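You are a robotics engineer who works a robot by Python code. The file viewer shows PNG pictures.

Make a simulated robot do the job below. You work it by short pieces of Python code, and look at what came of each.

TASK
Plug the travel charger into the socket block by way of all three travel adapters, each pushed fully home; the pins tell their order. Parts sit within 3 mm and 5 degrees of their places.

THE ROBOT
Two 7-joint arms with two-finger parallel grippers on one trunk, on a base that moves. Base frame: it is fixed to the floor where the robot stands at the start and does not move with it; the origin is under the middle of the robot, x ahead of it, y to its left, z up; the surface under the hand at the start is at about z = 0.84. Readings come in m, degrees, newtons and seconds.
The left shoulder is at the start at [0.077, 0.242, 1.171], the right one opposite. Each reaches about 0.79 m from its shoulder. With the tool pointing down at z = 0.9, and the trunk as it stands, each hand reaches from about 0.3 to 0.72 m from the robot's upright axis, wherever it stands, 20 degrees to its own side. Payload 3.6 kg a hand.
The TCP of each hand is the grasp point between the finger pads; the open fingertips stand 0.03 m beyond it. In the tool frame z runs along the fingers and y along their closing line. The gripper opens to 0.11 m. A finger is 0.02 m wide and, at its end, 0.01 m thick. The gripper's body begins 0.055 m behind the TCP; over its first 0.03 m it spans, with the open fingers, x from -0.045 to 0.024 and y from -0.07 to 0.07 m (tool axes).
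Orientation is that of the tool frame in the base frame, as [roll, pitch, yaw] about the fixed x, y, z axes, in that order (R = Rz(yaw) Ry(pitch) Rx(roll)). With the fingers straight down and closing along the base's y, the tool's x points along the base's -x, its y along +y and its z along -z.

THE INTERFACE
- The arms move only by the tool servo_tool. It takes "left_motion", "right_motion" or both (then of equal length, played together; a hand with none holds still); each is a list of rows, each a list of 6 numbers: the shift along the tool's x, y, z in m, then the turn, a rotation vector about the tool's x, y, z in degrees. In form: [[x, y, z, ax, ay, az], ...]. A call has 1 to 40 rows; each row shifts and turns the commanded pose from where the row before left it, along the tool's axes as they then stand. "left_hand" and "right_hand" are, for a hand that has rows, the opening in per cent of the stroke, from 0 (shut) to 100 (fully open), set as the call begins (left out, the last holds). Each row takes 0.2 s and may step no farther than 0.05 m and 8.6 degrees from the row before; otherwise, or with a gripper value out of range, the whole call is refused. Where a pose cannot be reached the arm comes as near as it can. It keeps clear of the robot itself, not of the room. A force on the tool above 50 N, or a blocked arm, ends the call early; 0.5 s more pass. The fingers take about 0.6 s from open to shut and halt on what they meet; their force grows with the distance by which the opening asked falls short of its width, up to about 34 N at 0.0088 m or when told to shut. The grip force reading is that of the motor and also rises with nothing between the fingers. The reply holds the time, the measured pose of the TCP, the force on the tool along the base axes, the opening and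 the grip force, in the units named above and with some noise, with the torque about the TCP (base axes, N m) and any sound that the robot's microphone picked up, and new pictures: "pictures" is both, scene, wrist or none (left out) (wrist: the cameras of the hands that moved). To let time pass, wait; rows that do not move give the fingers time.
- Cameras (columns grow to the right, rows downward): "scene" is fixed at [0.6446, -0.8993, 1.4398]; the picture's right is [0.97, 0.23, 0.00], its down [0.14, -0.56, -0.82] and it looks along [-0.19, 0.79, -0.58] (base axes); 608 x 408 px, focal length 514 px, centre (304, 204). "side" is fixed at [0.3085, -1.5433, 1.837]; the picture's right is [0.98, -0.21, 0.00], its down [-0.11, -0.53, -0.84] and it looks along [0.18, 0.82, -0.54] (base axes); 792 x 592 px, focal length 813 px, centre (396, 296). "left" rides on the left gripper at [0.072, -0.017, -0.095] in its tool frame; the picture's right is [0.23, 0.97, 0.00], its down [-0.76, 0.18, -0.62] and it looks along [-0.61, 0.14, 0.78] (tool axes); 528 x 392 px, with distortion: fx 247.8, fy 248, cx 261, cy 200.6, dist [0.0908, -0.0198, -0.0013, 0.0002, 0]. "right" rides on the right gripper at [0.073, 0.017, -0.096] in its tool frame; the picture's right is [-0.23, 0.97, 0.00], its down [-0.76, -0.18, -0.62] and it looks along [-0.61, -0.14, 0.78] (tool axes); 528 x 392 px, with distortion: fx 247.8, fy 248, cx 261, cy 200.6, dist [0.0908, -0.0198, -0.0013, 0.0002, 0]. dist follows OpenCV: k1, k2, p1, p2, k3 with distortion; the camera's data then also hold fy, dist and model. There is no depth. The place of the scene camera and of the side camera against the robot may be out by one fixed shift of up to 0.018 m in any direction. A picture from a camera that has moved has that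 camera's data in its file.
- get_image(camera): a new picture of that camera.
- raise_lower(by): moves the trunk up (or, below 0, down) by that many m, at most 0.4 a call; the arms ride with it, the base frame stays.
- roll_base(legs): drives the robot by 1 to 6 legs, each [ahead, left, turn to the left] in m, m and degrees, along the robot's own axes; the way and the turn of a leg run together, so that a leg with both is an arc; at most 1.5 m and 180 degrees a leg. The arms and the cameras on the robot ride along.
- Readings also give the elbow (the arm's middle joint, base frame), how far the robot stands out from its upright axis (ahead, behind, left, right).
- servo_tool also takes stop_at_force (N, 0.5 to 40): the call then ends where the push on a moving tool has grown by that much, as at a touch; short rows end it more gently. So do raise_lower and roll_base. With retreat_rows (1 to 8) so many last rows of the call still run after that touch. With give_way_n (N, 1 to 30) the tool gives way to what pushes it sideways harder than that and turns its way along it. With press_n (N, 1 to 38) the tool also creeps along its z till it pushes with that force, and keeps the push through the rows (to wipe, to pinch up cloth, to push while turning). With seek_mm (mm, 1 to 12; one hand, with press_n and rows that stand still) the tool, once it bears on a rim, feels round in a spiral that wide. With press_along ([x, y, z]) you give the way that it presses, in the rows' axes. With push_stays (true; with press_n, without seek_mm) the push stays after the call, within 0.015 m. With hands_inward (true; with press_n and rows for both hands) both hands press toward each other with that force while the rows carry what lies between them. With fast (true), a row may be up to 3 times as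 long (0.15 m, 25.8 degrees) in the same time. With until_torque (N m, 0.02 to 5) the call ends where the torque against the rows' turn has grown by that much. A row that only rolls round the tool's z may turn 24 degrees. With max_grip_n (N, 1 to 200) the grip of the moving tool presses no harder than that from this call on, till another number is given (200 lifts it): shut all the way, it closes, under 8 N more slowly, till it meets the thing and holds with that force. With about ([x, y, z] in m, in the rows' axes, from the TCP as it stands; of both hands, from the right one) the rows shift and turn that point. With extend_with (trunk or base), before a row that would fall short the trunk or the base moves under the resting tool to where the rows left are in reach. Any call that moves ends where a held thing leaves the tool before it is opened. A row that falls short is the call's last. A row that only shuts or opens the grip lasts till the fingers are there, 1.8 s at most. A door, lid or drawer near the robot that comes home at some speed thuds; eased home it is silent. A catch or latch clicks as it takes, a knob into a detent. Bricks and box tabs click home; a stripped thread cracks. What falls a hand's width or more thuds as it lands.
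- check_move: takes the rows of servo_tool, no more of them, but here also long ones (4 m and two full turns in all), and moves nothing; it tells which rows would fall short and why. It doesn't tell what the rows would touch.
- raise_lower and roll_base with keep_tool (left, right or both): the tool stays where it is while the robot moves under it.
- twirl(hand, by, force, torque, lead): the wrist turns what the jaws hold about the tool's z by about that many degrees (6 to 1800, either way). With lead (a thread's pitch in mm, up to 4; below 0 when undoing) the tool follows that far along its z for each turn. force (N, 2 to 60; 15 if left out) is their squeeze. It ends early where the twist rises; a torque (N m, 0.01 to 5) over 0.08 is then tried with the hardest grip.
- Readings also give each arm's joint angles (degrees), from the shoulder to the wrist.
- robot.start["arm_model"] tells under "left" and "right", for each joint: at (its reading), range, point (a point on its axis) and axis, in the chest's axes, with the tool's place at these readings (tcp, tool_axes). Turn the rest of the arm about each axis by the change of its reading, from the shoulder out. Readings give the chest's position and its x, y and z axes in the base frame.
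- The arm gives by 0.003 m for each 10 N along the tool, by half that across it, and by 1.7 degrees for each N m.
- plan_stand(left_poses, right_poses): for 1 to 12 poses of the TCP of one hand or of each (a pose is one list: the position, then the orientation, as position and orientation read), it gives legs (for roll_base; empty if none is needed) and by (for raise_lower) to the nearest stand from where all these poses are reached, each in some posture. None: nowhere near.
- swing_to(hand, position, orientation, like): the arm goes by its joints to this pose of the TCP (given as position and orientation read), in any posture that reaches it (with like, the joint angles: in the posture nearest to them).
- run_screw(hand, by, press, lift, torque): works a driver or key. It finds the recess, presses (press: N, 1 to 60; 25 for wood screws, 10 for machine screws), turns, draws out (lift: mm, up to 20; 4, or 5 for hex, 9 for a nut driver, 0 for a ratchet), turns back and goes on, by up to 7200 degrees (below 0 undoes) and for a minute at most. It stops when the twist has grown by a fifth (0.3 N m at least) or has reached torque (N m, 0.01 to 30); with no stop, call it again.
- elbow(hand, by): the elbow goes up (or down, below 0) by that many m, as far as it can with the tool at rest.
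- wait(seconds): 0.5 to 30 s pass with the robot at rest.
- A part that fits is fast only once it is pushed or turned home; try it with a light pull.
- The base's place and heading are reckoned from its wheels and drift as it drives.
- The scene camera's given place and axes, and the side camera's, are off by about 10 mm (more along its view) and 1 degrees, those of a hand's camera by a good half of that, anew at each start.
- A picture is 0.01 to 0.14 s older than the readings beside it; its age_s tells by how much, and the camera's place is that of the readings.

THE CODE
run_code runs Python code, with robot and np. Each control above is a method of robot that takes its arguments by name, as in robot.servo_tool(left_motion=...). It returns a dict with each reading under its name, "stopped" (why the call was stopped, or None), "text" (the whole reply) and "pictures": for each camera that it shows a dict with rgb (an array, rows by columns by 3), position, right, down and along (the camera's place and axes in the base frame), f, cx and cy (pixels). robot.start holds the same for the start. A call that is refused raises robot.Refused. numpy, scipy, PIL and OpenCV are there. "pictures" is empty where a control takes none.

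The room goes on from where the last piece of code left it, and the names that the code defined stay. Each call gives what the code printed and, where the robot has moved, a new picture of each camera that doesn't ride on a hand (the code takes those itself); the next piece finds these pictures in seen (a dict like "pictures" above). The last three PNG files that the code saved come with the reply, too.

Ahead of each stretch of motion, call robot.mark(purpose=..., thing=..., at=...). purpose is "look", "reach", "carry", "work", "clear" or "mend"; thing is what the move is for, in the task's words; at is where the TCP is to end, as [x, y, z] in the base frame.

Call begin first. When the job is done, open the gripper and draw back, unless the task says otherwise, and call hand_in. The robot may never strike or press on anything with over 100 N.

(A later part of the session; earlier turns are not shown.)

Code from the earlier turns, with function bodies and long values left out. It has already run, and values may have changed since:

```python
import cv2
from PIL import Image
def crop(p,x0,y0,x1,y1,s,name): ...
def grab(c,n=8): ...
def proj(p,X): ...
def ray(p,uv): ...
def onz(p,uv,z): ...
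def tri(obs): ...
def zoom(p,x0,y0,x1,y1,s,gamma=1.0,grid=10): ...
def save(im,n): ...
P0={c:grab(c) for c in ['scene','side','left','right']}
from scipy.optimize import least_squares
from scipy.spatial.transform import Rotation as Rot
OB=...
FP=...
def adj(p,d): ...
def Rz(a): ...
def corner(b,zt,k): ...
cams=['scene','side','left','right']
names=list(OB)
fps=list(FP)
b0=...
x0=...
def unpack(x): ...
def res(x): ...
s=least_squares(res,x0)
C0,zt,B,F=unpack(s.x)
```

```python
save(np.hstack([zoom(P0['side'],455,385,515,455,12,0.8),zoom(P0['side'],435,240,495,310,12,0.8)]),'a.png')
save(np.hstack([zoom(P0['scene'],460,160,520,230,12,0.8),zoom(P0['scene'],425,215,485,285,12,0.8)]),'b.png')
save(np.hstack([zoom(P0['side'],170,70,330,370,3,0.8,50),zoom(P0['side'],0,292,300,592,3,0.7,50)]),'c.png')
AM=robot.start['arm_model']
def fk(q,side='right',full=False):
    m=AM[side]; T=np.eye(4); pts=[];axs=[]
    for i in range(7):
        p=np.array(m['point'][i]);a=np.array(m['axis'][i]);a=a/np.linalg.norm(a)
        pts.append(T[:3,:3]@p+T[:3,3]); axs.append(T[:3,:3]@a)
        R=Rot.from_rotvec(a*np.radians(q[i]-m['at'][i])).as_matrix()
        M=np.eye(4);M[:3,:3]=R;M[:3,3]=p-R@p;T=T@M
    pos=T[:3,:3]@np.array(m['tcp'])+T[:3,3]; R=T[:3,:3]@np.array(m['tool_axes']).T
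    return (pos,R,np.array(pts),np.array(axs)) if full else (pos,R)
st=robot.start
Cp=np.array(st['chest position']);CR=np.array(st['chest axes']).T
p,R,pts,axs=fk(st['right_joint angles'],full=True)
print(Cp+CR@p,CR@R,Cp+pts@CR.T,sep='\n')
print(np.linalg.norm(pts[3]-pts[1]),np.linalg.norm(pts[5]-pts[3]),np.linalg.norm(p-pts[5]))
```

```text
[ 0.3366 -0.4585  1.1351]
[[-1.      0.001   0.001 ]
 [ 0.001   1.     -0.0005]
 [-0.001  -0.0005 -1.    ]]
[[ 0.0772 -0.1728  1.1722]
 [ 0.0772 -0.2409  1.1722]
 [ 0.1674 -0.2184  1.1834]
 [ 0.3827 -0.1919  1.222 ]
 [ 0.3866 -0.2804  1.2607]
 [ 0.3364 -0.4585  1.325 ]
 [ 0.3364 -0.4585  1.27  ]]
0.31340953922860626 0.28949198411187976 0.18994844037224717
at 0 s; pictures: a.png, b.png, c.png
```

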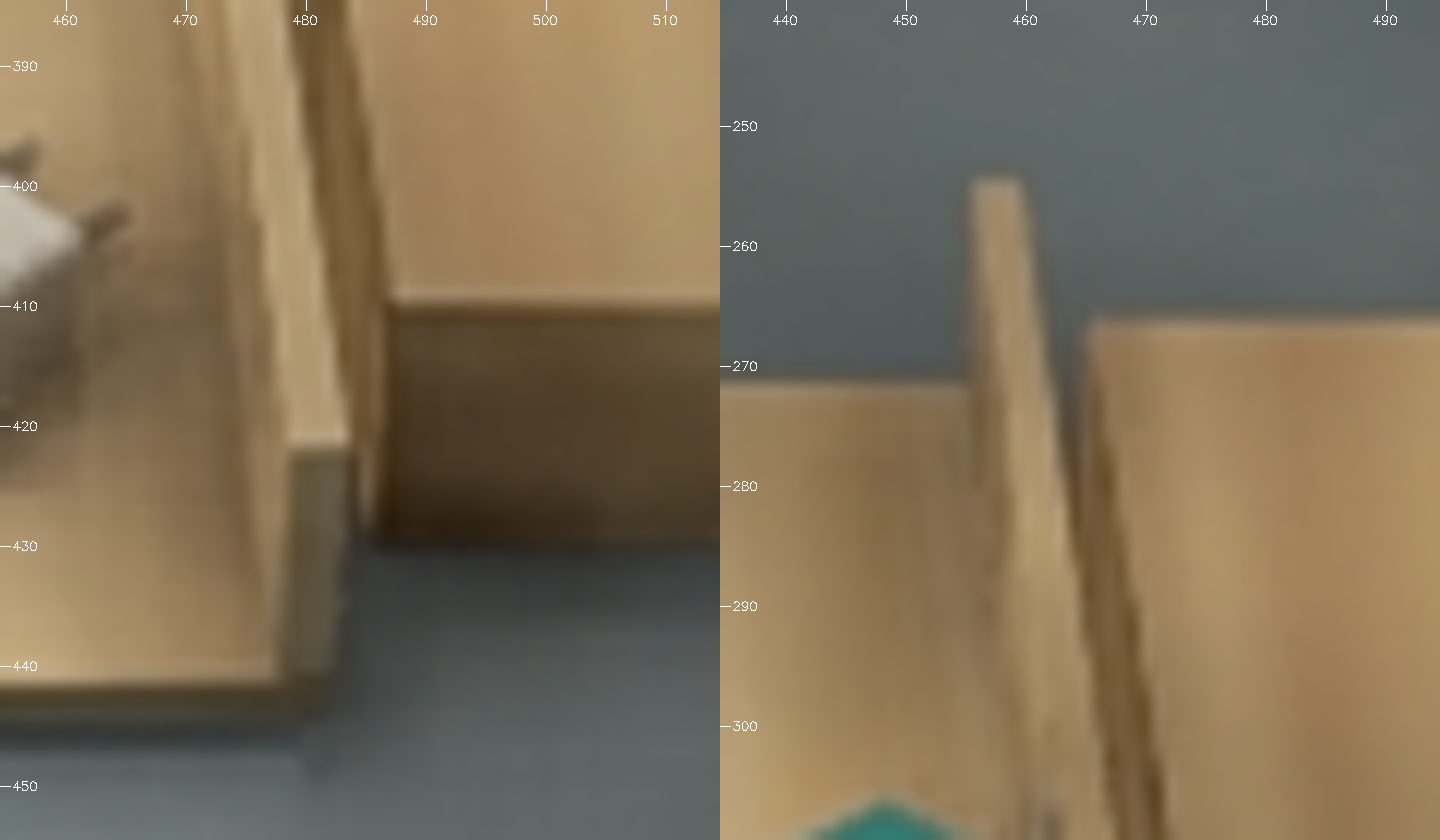

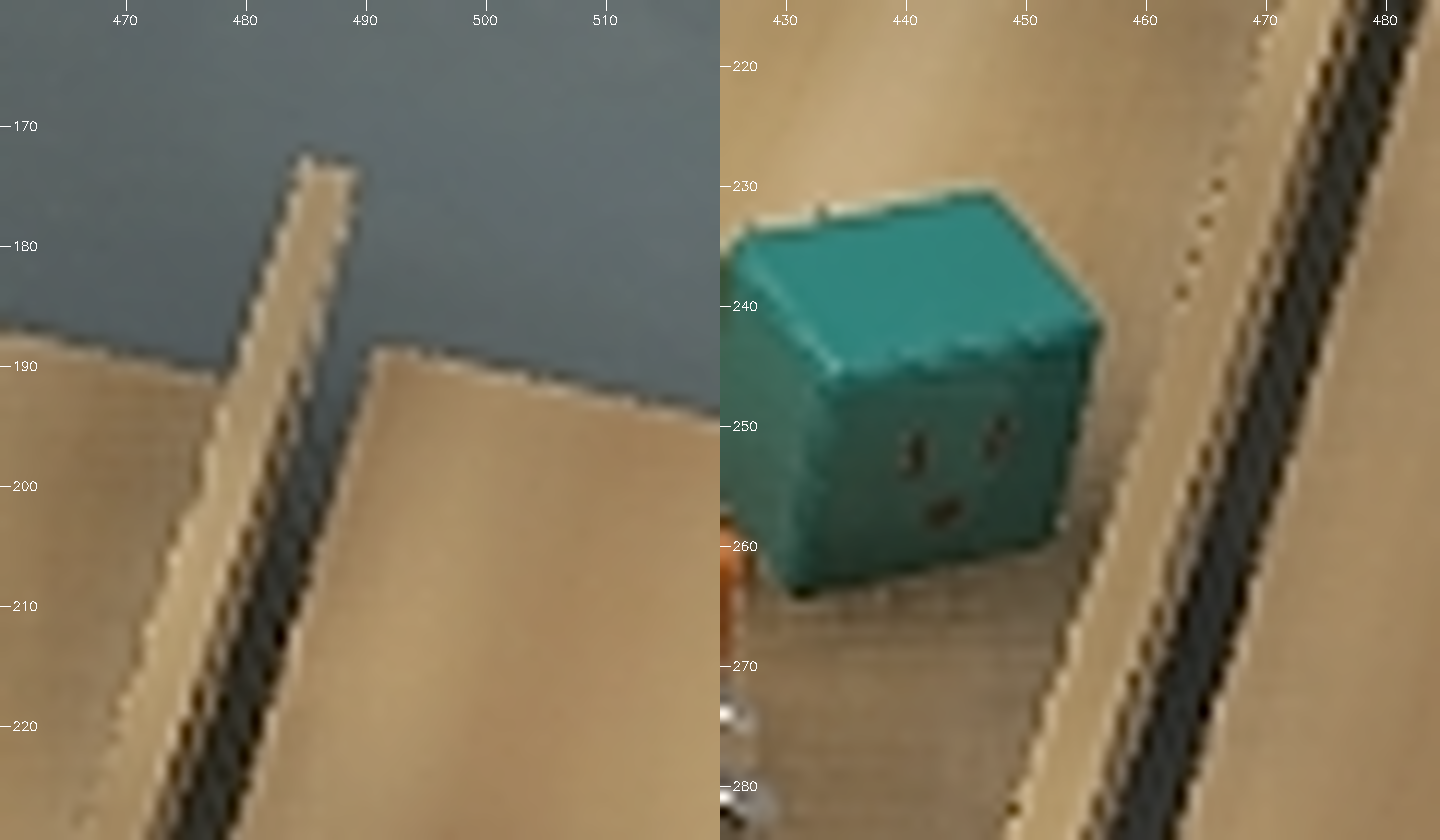

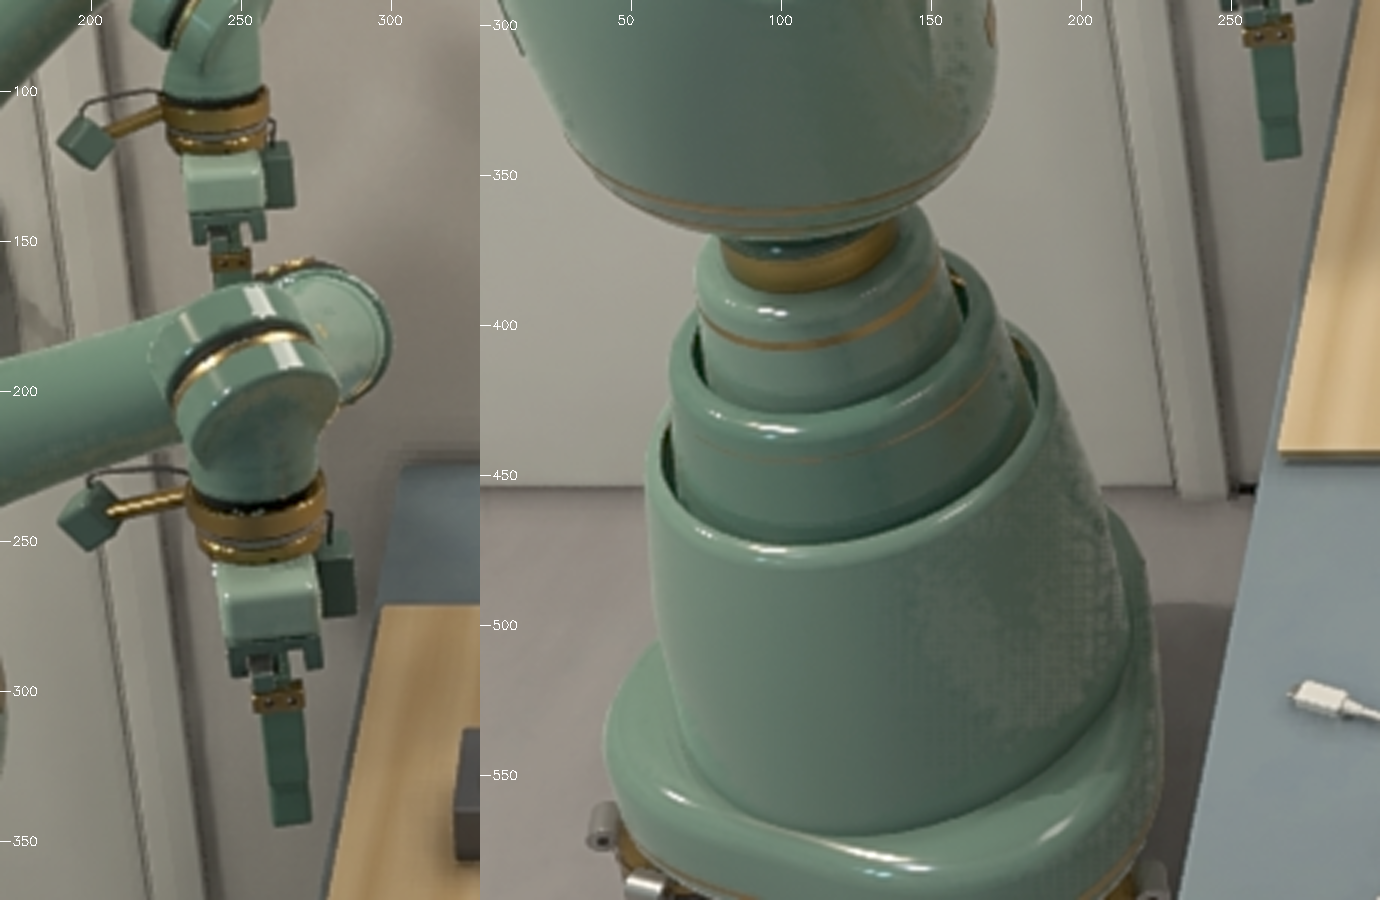

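```python
X1,e=tri([(C0['scene'],(484.7,172.7)),(C0['side'],(455.7,254.3))]);print(X1,e)
Xb=onz(C0['side'],(477.7,441.6),0.843);print(Xb)
for z in (0.885,0.89,0.893,0.9): print(z,onz(C0['side'],(478.7,422),z),onz(C0['scene'],(484.7,172.7),z),onz(C0['side'],(455.7,254.3),z))
n=Rz(-12.2)@[1,0,0]
print('n',X1@n,Xb@n,[onz(C0['scene'],(457.5,260),z)@n for z in (.885,.893)],np.r_[B['teal'][:2],0]@n,np.r_[B['orange'][:2],0]@n,np.r_[B['charger'][:2],0]@n)
Z=np.array([0,0,1.])
def dirv(a): return np.array([np.cos(np.radians(a)),np.sin(np.radians(a)),0])
def mkR(z,x): return np.c_[x,np.cross(z,x),z]
def pickR(ay,th,sg=1):
    a=dirv(ay);t=np.radians(th); return mkR(np.sin(t)*a-np.cos(t)*Z,sg*(np.cos(t)*a+np.sin(t)*Z))
def insR(hy,th,sg=1):
    h=dirv(hy);t=np.radians(th); return mkR(-np.sin(t)*Z-np.cos(t)*h,sg*(-np.cos(t)*Z+np.sin(t)*h))
def rpy(R): return Rot.from_matrix(R).as_euler('xyz',degrees=True)
def pose(p,R): return [float(v) for v in np.r_[p,rpy(R)]]
TH={'orange':45,'teal':15,'yellow':40,'charger':45}
zc={'orange':.866,'teal':.866,'yellow':.866,'charger':.858}
zi={'orange':.905,'teal':.935,'yellow':.965,'charger':1.003}
for sg in (1,-1):
    L=[]
    for nme in TH:
        R=pickR(B[nme][2],TH[nme],sg); L.append(pose(np.r_[B[nme][:2],zc[nme]]-0.021*R[:,2],R))
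        R=insR(-102.3,TH[nme],sg); L.append(pose(np.r_[.511,-.212,zi[nme]]-0.021*R[:,2],R))
    r=robot.plan_stand(right_poses=L); print(sg,{k:v for k,v in r.items() if k!='pictures'})
```

```text
[0.8072 0.0177 0.8918] [array([ 0.1, -0.2]), array([-0. ,  0.1])]
[ 0.6864 -0.5446  0.843 ]
0.885 [ 0.6868 -0.5408  0.885 ] [0.8091 0.0286 0.885 ] [0.8111 0.03   0.885 ]
0.89 [ 0.6848 -0.5461  0.89  ] [0.8076 0.02   0.89  ] [0.8084 0.0216 0.89  ]
0.893 [ 0.6836 -0.5493  0.893 ] [0.8067 0.0148 0.893 ] [0.8068 0.0166 0.893 ]
0.9 [ 0.6807 -0.5568  0.9   ] [0.8046 0.0027 0.9   ] [0.8031 0.0049 0.9   ]
n 0.7852385976826892 0.7860203471543712 [np.float64(0.7866991234083187), np.float64(0.7872759279283977)] 0.7503381383000041 0.7185231970732616 0.731258392859322
1 {'stopped': None, 'text': 'legs: [[0.15, 0.0, 0.0]]\nby: -0.1', 'legs': [[0.15, 0.0, 0.0]], 'by': -0.1}
-1 {'stopped': None, 'text': 'legs: [[0.15, 0.0, 0.0]]\nby: -0.1', 'legs': [[0.15, 0.0, 0.0]], 'by': -0.1}
at 0 s; pictures: scene, side
```

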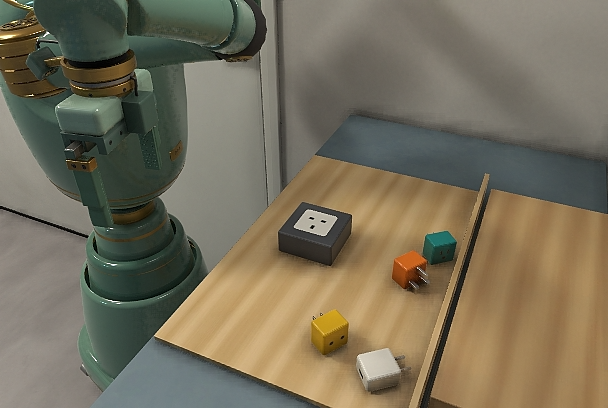

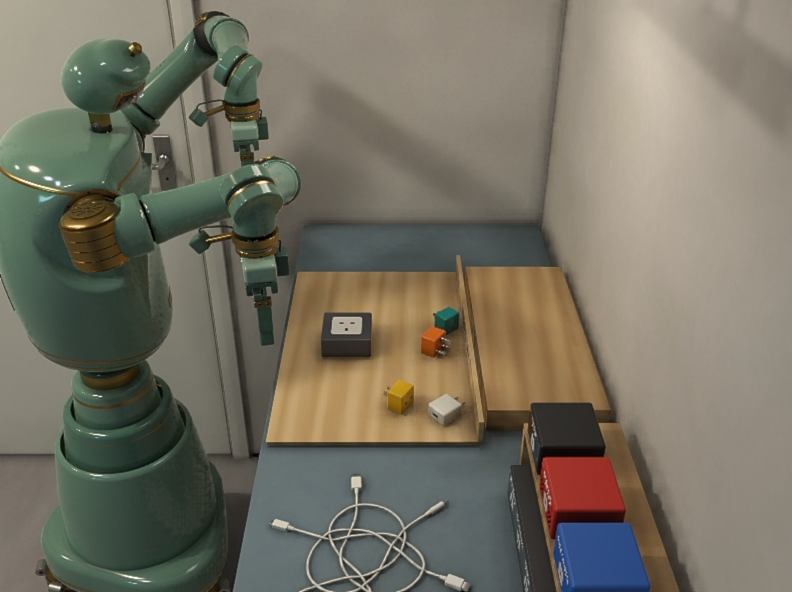

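```python
def Rof(o): return Rot.from_euler('xyz',o,degrees=True).as_matrix()
def camtool(p,pos,R):
    q=dict(p); q['position']=R.T@(p['position']-pos)
    for k in ['right','down','along']: q[k]=R.T@p[k]
    return q
def rect(p,o,u,v,ur,vr,res=0.0001):
    us=np.arange(ur[0],ur[1],res);vs=np.arange(vr[0],vr[1],res)
    U,V=np.meshgrid(us,vs); X=np.array(o)+U.reshape(-1,1)*np.array(u)+V.reshape(-1,1)*np.array(v)
    uv=proj(p,X).astype(np.float32)
    im=cv2.remap(p['rgb'],uv[:,0].reshape(U.shape),uv[:,1].reshape(U.shape),cv2.INTER_CUBIC)
    return im
def ticks(im,ur,vr,res=0.0001,step=0.01,lines=True):
    im=im.copy();ov=im.copy()
    for x in np.arange(np.ceil(ur[0]/step)*step,ur[1],step):
        X=int(round((x-ur[0])/res)); cv2.line(ov,(X,0),(X,im.shape[0] if lines else 10),(255,255,255),1); cv2.putText(im,'%d'%round(x*1000),(X+2,14),0,0.45,(255,255,0),1);cv2.putText(ov,'%d'%round(x*1000),(X+2,14),0,0.45,(255,255,0),1)
    for y in np.arange(np.ceil(vr[0]/step)*step,vr[1],step):
        Y=int(round((y-vr[0])/res)); cv2.line(ov,(0,Y),(im.shape[1] if lines else 10,Y),(255,255,255),1); cv2.putText(im,'%d'%round(y*1000),(2,Y-2),0,0.45,(255,255,0),1);cv2.putText(ov,'%d'%round(y*1000),(2,Y-2),0,0.45,(255,255,0),1)
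    return cv2.addWeighted(im,0.65,ov,0.35,0)
def gam(im,g): return ((im/255.)**g*255).astype(np.uint8)
ct=camtool(P0['right'],np.array(st['right_position']),Rof(st['right_orientation']))
print({k:v for k,v in ct.items() if k not in('rgb','avg')})
ur=(-0.09,0.09);vr=(-0.05,0.045)
save(ticks(gam(rect(ct,[0.01,0,0],[0,1,0],[0,0,1],ur,vr),0.6),ur,vr),'a.png')
save(zoom(P0['scene'],50,100,180,240,7,0.6),'b.png')
```

```text
{'position': array([ 0.0721,  0.0152, -0.0945]), 'right': array([-0.2284,  0.9735, -0.0041]), 'down': array([-0.7618, -0.1814, -0.6219]), 'along': array([-0.6061, -0.1391,  0.7831]), 'f': 247.8, 'cx': 261.0, 'cy': 200.6, 'fy': 248.0, 'dist': array([ 0.0908, -0.0198, -0.0013,  0.0002,  0.    ]), 'model': 'radial', 'age_s': 0.028}
at 0 s; pictures: a.png, b.png
```

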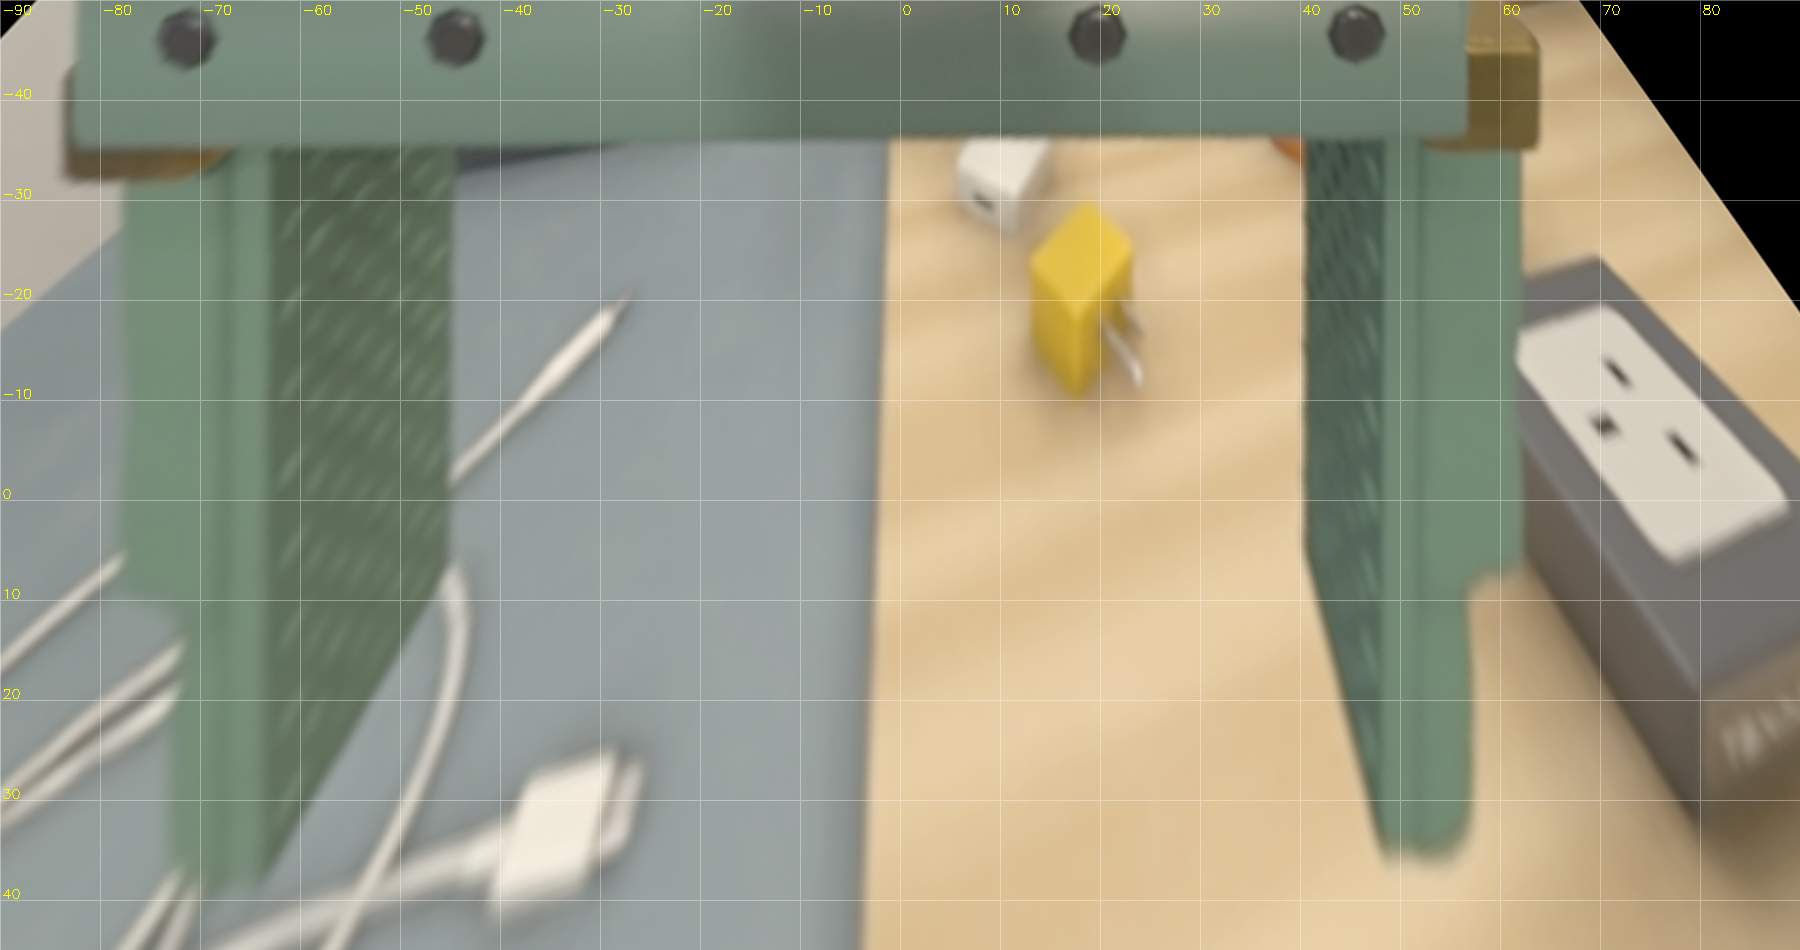

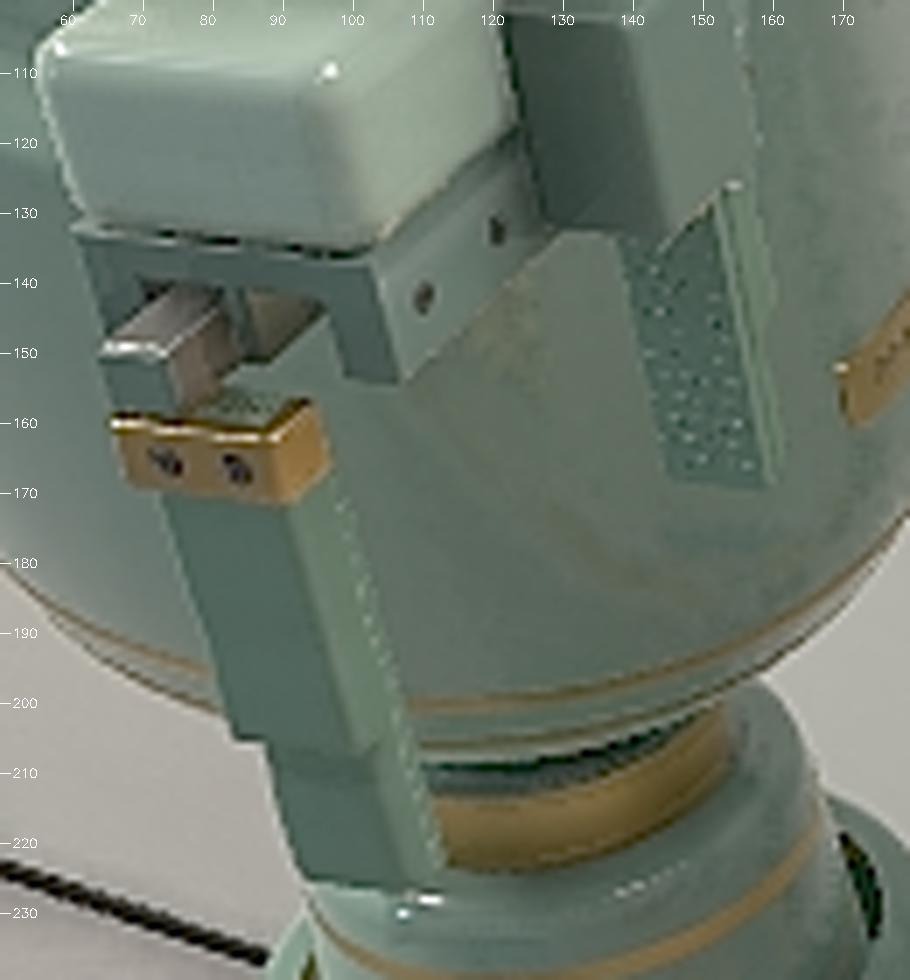

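```python
Rf=mkR(np.array([1.,0,0]),np.array([0,0,1.]))
for z in (0.8,0.9,1.0,1.1,1.2,1.4):
    out=[]
    for x in np.arange(0.78,1.02,0.03):
        r=robot.plan_stand(right_poses=[pose([x,-0.242,z],Rf)]); out.append((round(x,2),r['legs'],r['by']))
    print(z,out)
save(np.vstack([zoom(P0['right'],0,0,528,100,3,0.6,50),zoom(P0['left'],0,0,528,220,3,0.6,50)]),'a.png')
save(zoom(P0['right'],150,110,470,300,6,0.6),'b.png')
save(zoom(P0['left'],80,115,440,300,5,0.6),'c.png')
```

```text
code8:6: UserWarning: Gimbal lock detected. Setting third angle to zero since it is not possible to uniquely determine all angles.
  r=robot.plan_stand(right_poses=[pose([x,-0.242,z],Rf)]); out.append((round(x,2),r['legs'],r['by']))
0.8 [(np.float64(0.78), [], -0.2), (np.float64(0.81), [], -0.2), (np.float64(0.84), [[0.075, 0.0, 0.0]], -0.2), (np.float64(0.87), [[0.075, 0.0, 0.0]], -0.2), (np.float64(0.9), [[0.075, 0.0, 0.0], [0.0, 0.0, 15.0]], -0.2), (np.float64(0.93), [[0.075, 0.0, 0.0], [0.0, 0.0, 15.0]], -0.2), (np.float64(0.96), [[0.075, 0.0, 0.0], [0.0, 0.0, 30.0]], -0.2), (np.float64(0.99), [[0.15, 0.075, 0.0], [0.0, 0.0, 30.0]], -0.2)]
0.9 [(np.float64(0.78), [], -0.2), (np.float64(0.81), [], -0.2), (np.float64(0.84), [[0.075, 0.0, 0.0]], -0.2), (np.float64(0.87), [[0.075, 0.0, 0.0]], -0.2), (np.float64(0.9), [[0.075, 0.0, 0.0]], -0.2), (np.float64(0.93), [[0.075, 0.0, 0.0], [0.0, 0.0, 15.0]], -0.2), (np.float64(0.96), [[0.075, 0.0, 0.0], [0.0, 0.0, 15.0]], -0.2), (np.float64(0.99), [[0.075, 0.0, 0.0], [0.0, 0.0, 30.0]], -0.2)]
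1.0 [(np.float64(0.78), [], -0.1), (np.float64(0.81), [], -0.2), (np.float64(0.84), [[0.075, 0.0, 0.0]], -0.1), (np.float64(0.87), [[0.15, 0.0, 0.0]], 0.0), (np.float64(0.9), [[0.075, 0.0, 0.0]], -0.2), (np.float64(0.93), [[0.15, 0.0, 0.0]], -0.1), (np.float64(0.96), [[0.075, 0.0, 0.0], [0.0, 0.0, 15.0]], -0.2), (np.float64(0.99), [[0.15, 0.0, 0.0], [0.0, 0.0, 15.0]], -0.1)]
1.1 [(np.float64(0.78), [], -0.1), (np.float64(0.81), [[0.075, 0.0, 0.0]], 0.0), (np.float64(0.84), [[0.075, 0.0, 0.0]], -0.1), (np.float64(0.87), [[0.15, 0.0, 0.0]], 0.0), (np.float64(0.9), [[0.15, 0.0, 0.0]], -0.1), (np.float64(0.93), [[0.15, 0.0, 0.0]], -0.1), (np.float64(0.96), [[0.15, 0.0, 0.0], [0.0, 0.0, 15.0]], -0.1), (np.float64(0.99), [[0.15, 0.0, 0.0], [0.0, 0.0, 15.0]], -0.1)]
1.2 [(np.float64(0.78), [[0.075, 0.0, 0.0]], 0.0), (np.float64(0.81), [[0.075, 0.0, 0.0]], 0.0), (np.float64(0.84), [[0.075, 0.0, 0.0]], -0.1), (np.float64(0.87), [[0.15, 0.0, 0.0]], 0.0), (np.float64(0.9), [[0.15, 0.0, 0.0]], 0.0), (np.float64(0.93), [[0.15, 0.0, 0.0], [0.0, 0.0, 15.0]], 0.0), (np.float64(0.96), [[0.15, 0.0, 0.0], [0.0, 0.0, 15.0]], 0.0), (np.float64(0.99), [[0.15, 0.0, 0.0], [0.0, 0.0, 30.0]], 0.0)]
1.4 [(np.float64(0.78), [[0.075, 0.0, 0.0]], 0.1), (np.float64(0.81), [[0.15, 0.0, 0.0]], 0.0), (np.float64(0.84), [[0.15, 0.0, 0.0]], 0.0), (np.float64(0.87), [[0.15, 0.0, 0.0], [0.0, 0.0, 15.0]], 0.0), (np.float64(0.9), [[0.15, 0.0, 0.0], [0.0, 0.0, 15.0]], 0.0), (np.float64(0.93), [[0.15, 0.0, 0.0], [0.0, 0.0, 30.0]], 0.0), (np.float64(0.96), [[0.15, 0.0, 0.0], [0.0, 0.0, 30.0]], 0.1), (np.float64(0.99), [[0.15, 0.0, 0.0], [0.0, 0.0, 30.0]], 0.1)]
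at 0 s; pictures: scene, side, a.png, b.png, c.png
```

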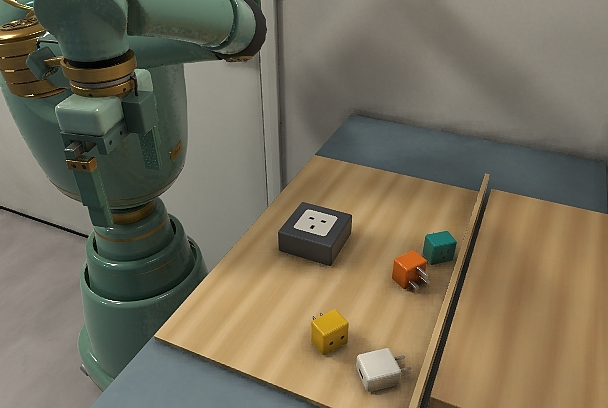

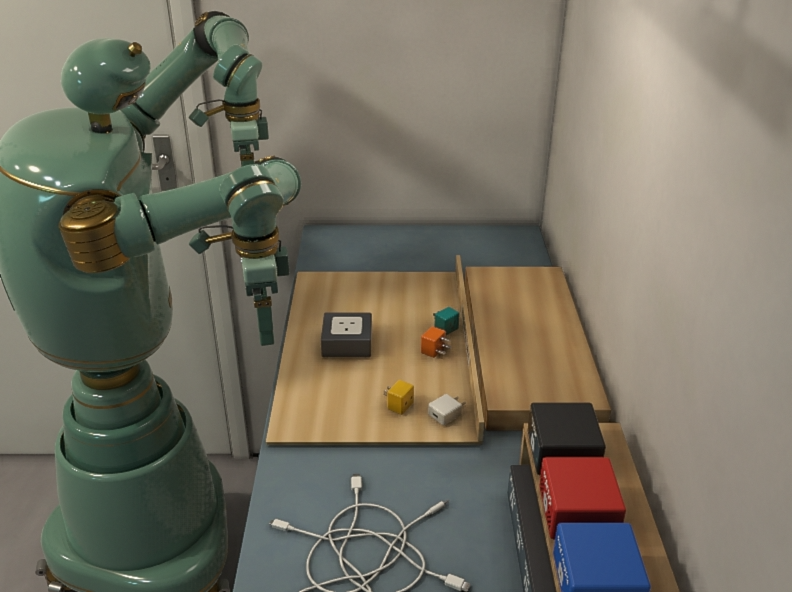

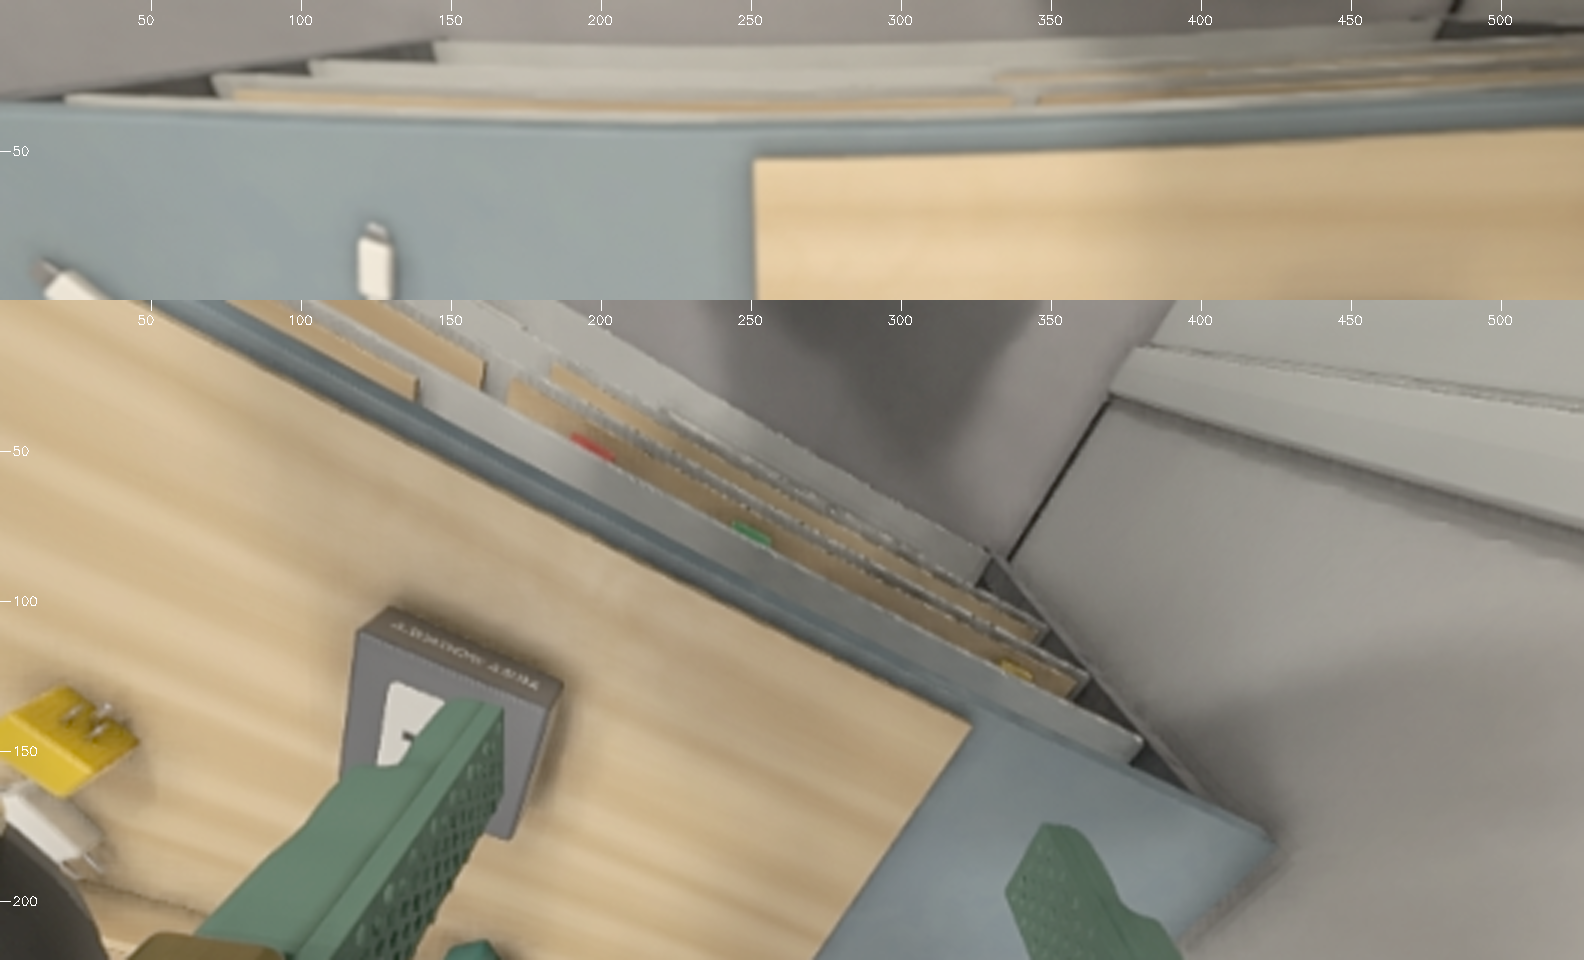

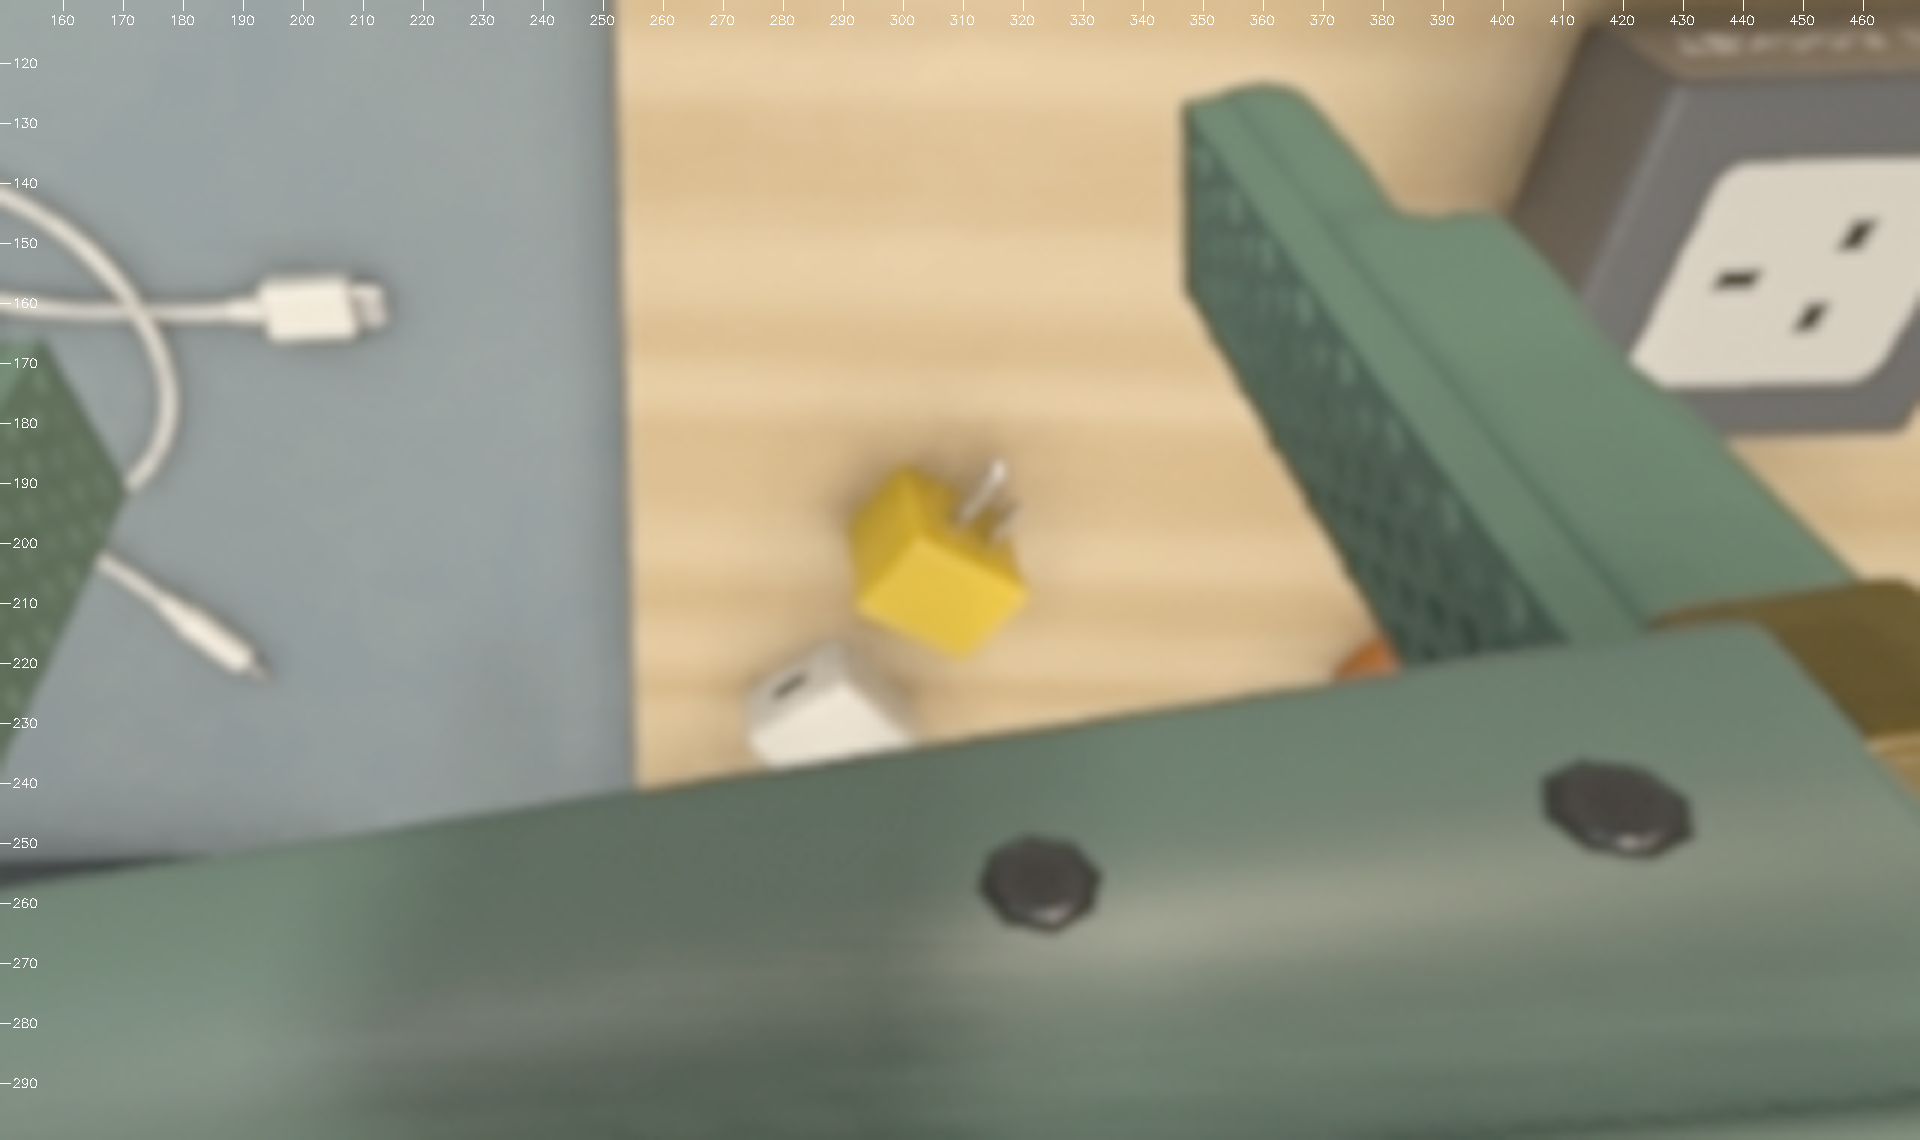

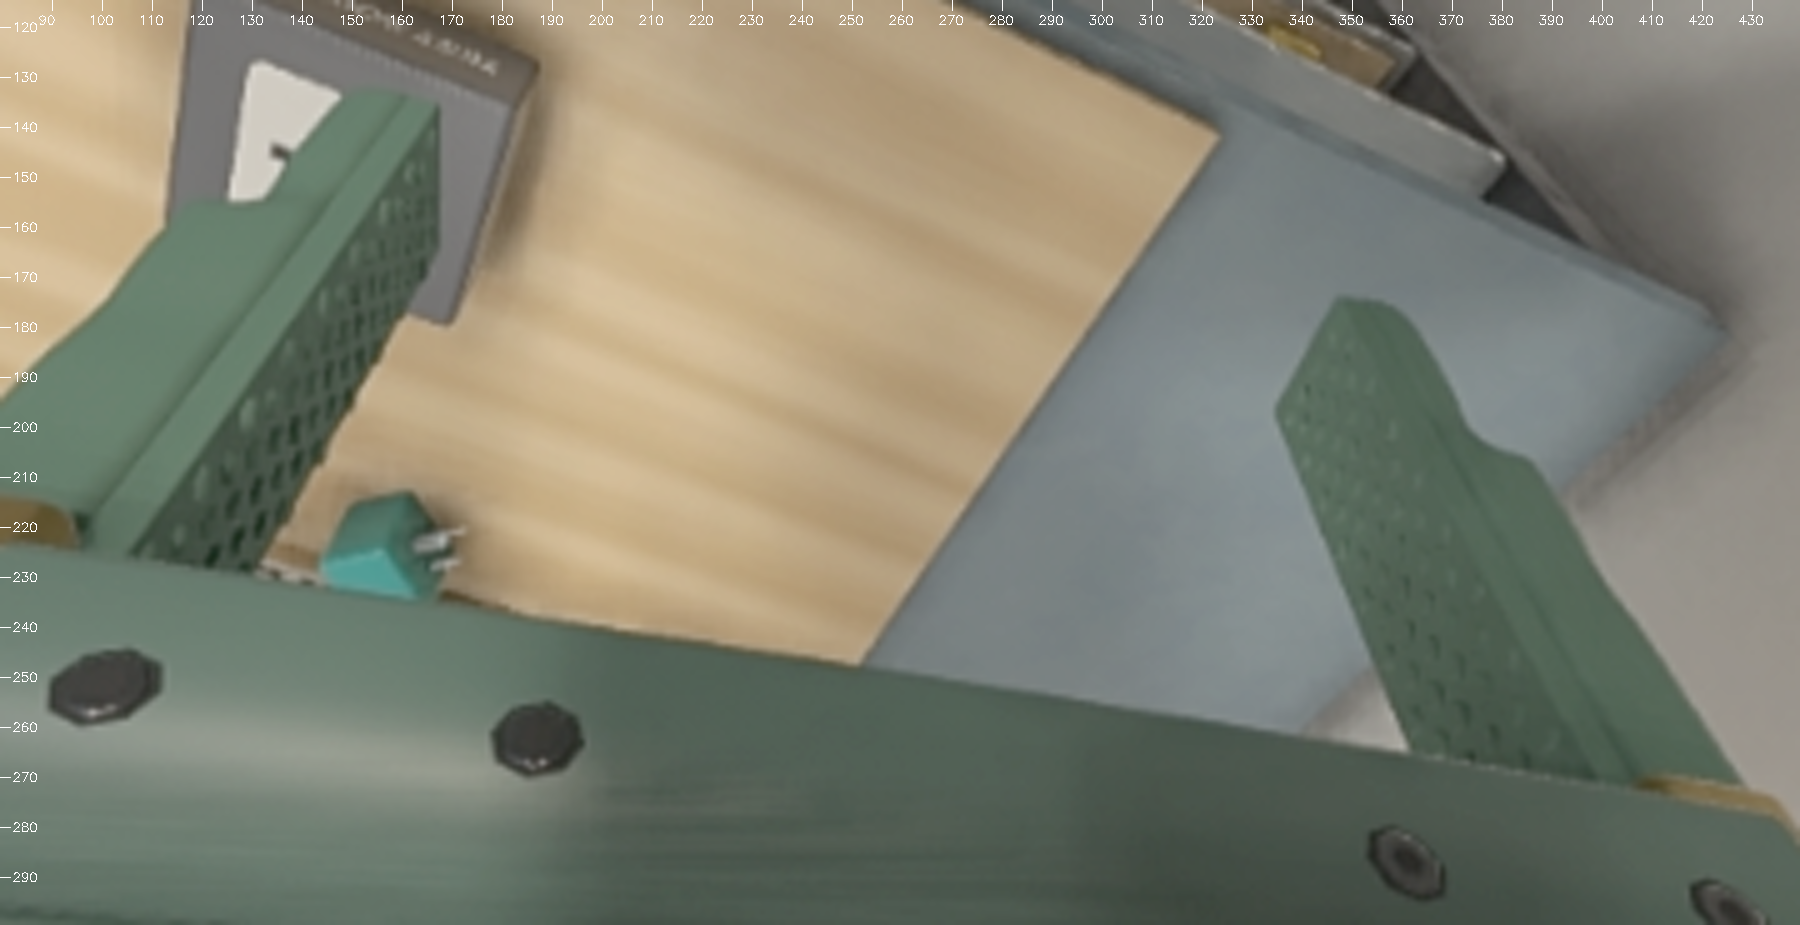

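```python
for c,uv,z in [('left',(336,86),0),('left',(330,82),0.05),('right',(144,13),0.05),('left',(425,181),0.838),('right',(250,41),0.838)]:
    X=onz(C0[c],uv,z);print(c,X,X@n)
print(tri([(C0['left'],(330,82)),(C0['right'],(480,6))]))
save(zoom(P0['right'],0,150,200,350,7,0.6),'b.png')
save(zoom(P0['side'],20,470,260,592,6,0.6),'a.png')
save(zoom(P0['scene'],60,200,230,408,5,0.6),'c.png')
```

```text
left [0.5092 0.357  0.    ] 0.4223103029450669
left [0.4903 0.3073 0.05  ] 0.414327986112193
right [ 0.2347 -0.8697  0.05  ] 0.41321183149863694
left [0.4879 0.3407 0.838 ] 0.4048887326114465
right [ 0.3106 -0.4638  0.838 ] 0.4016019800231417
(array([0.4892, 0.302 , 0.0677]), [array([-0.2,  0.5]), array([ 0.1, -0.8])])
at 0 s; pictures: b.png, a.png, c.png
```

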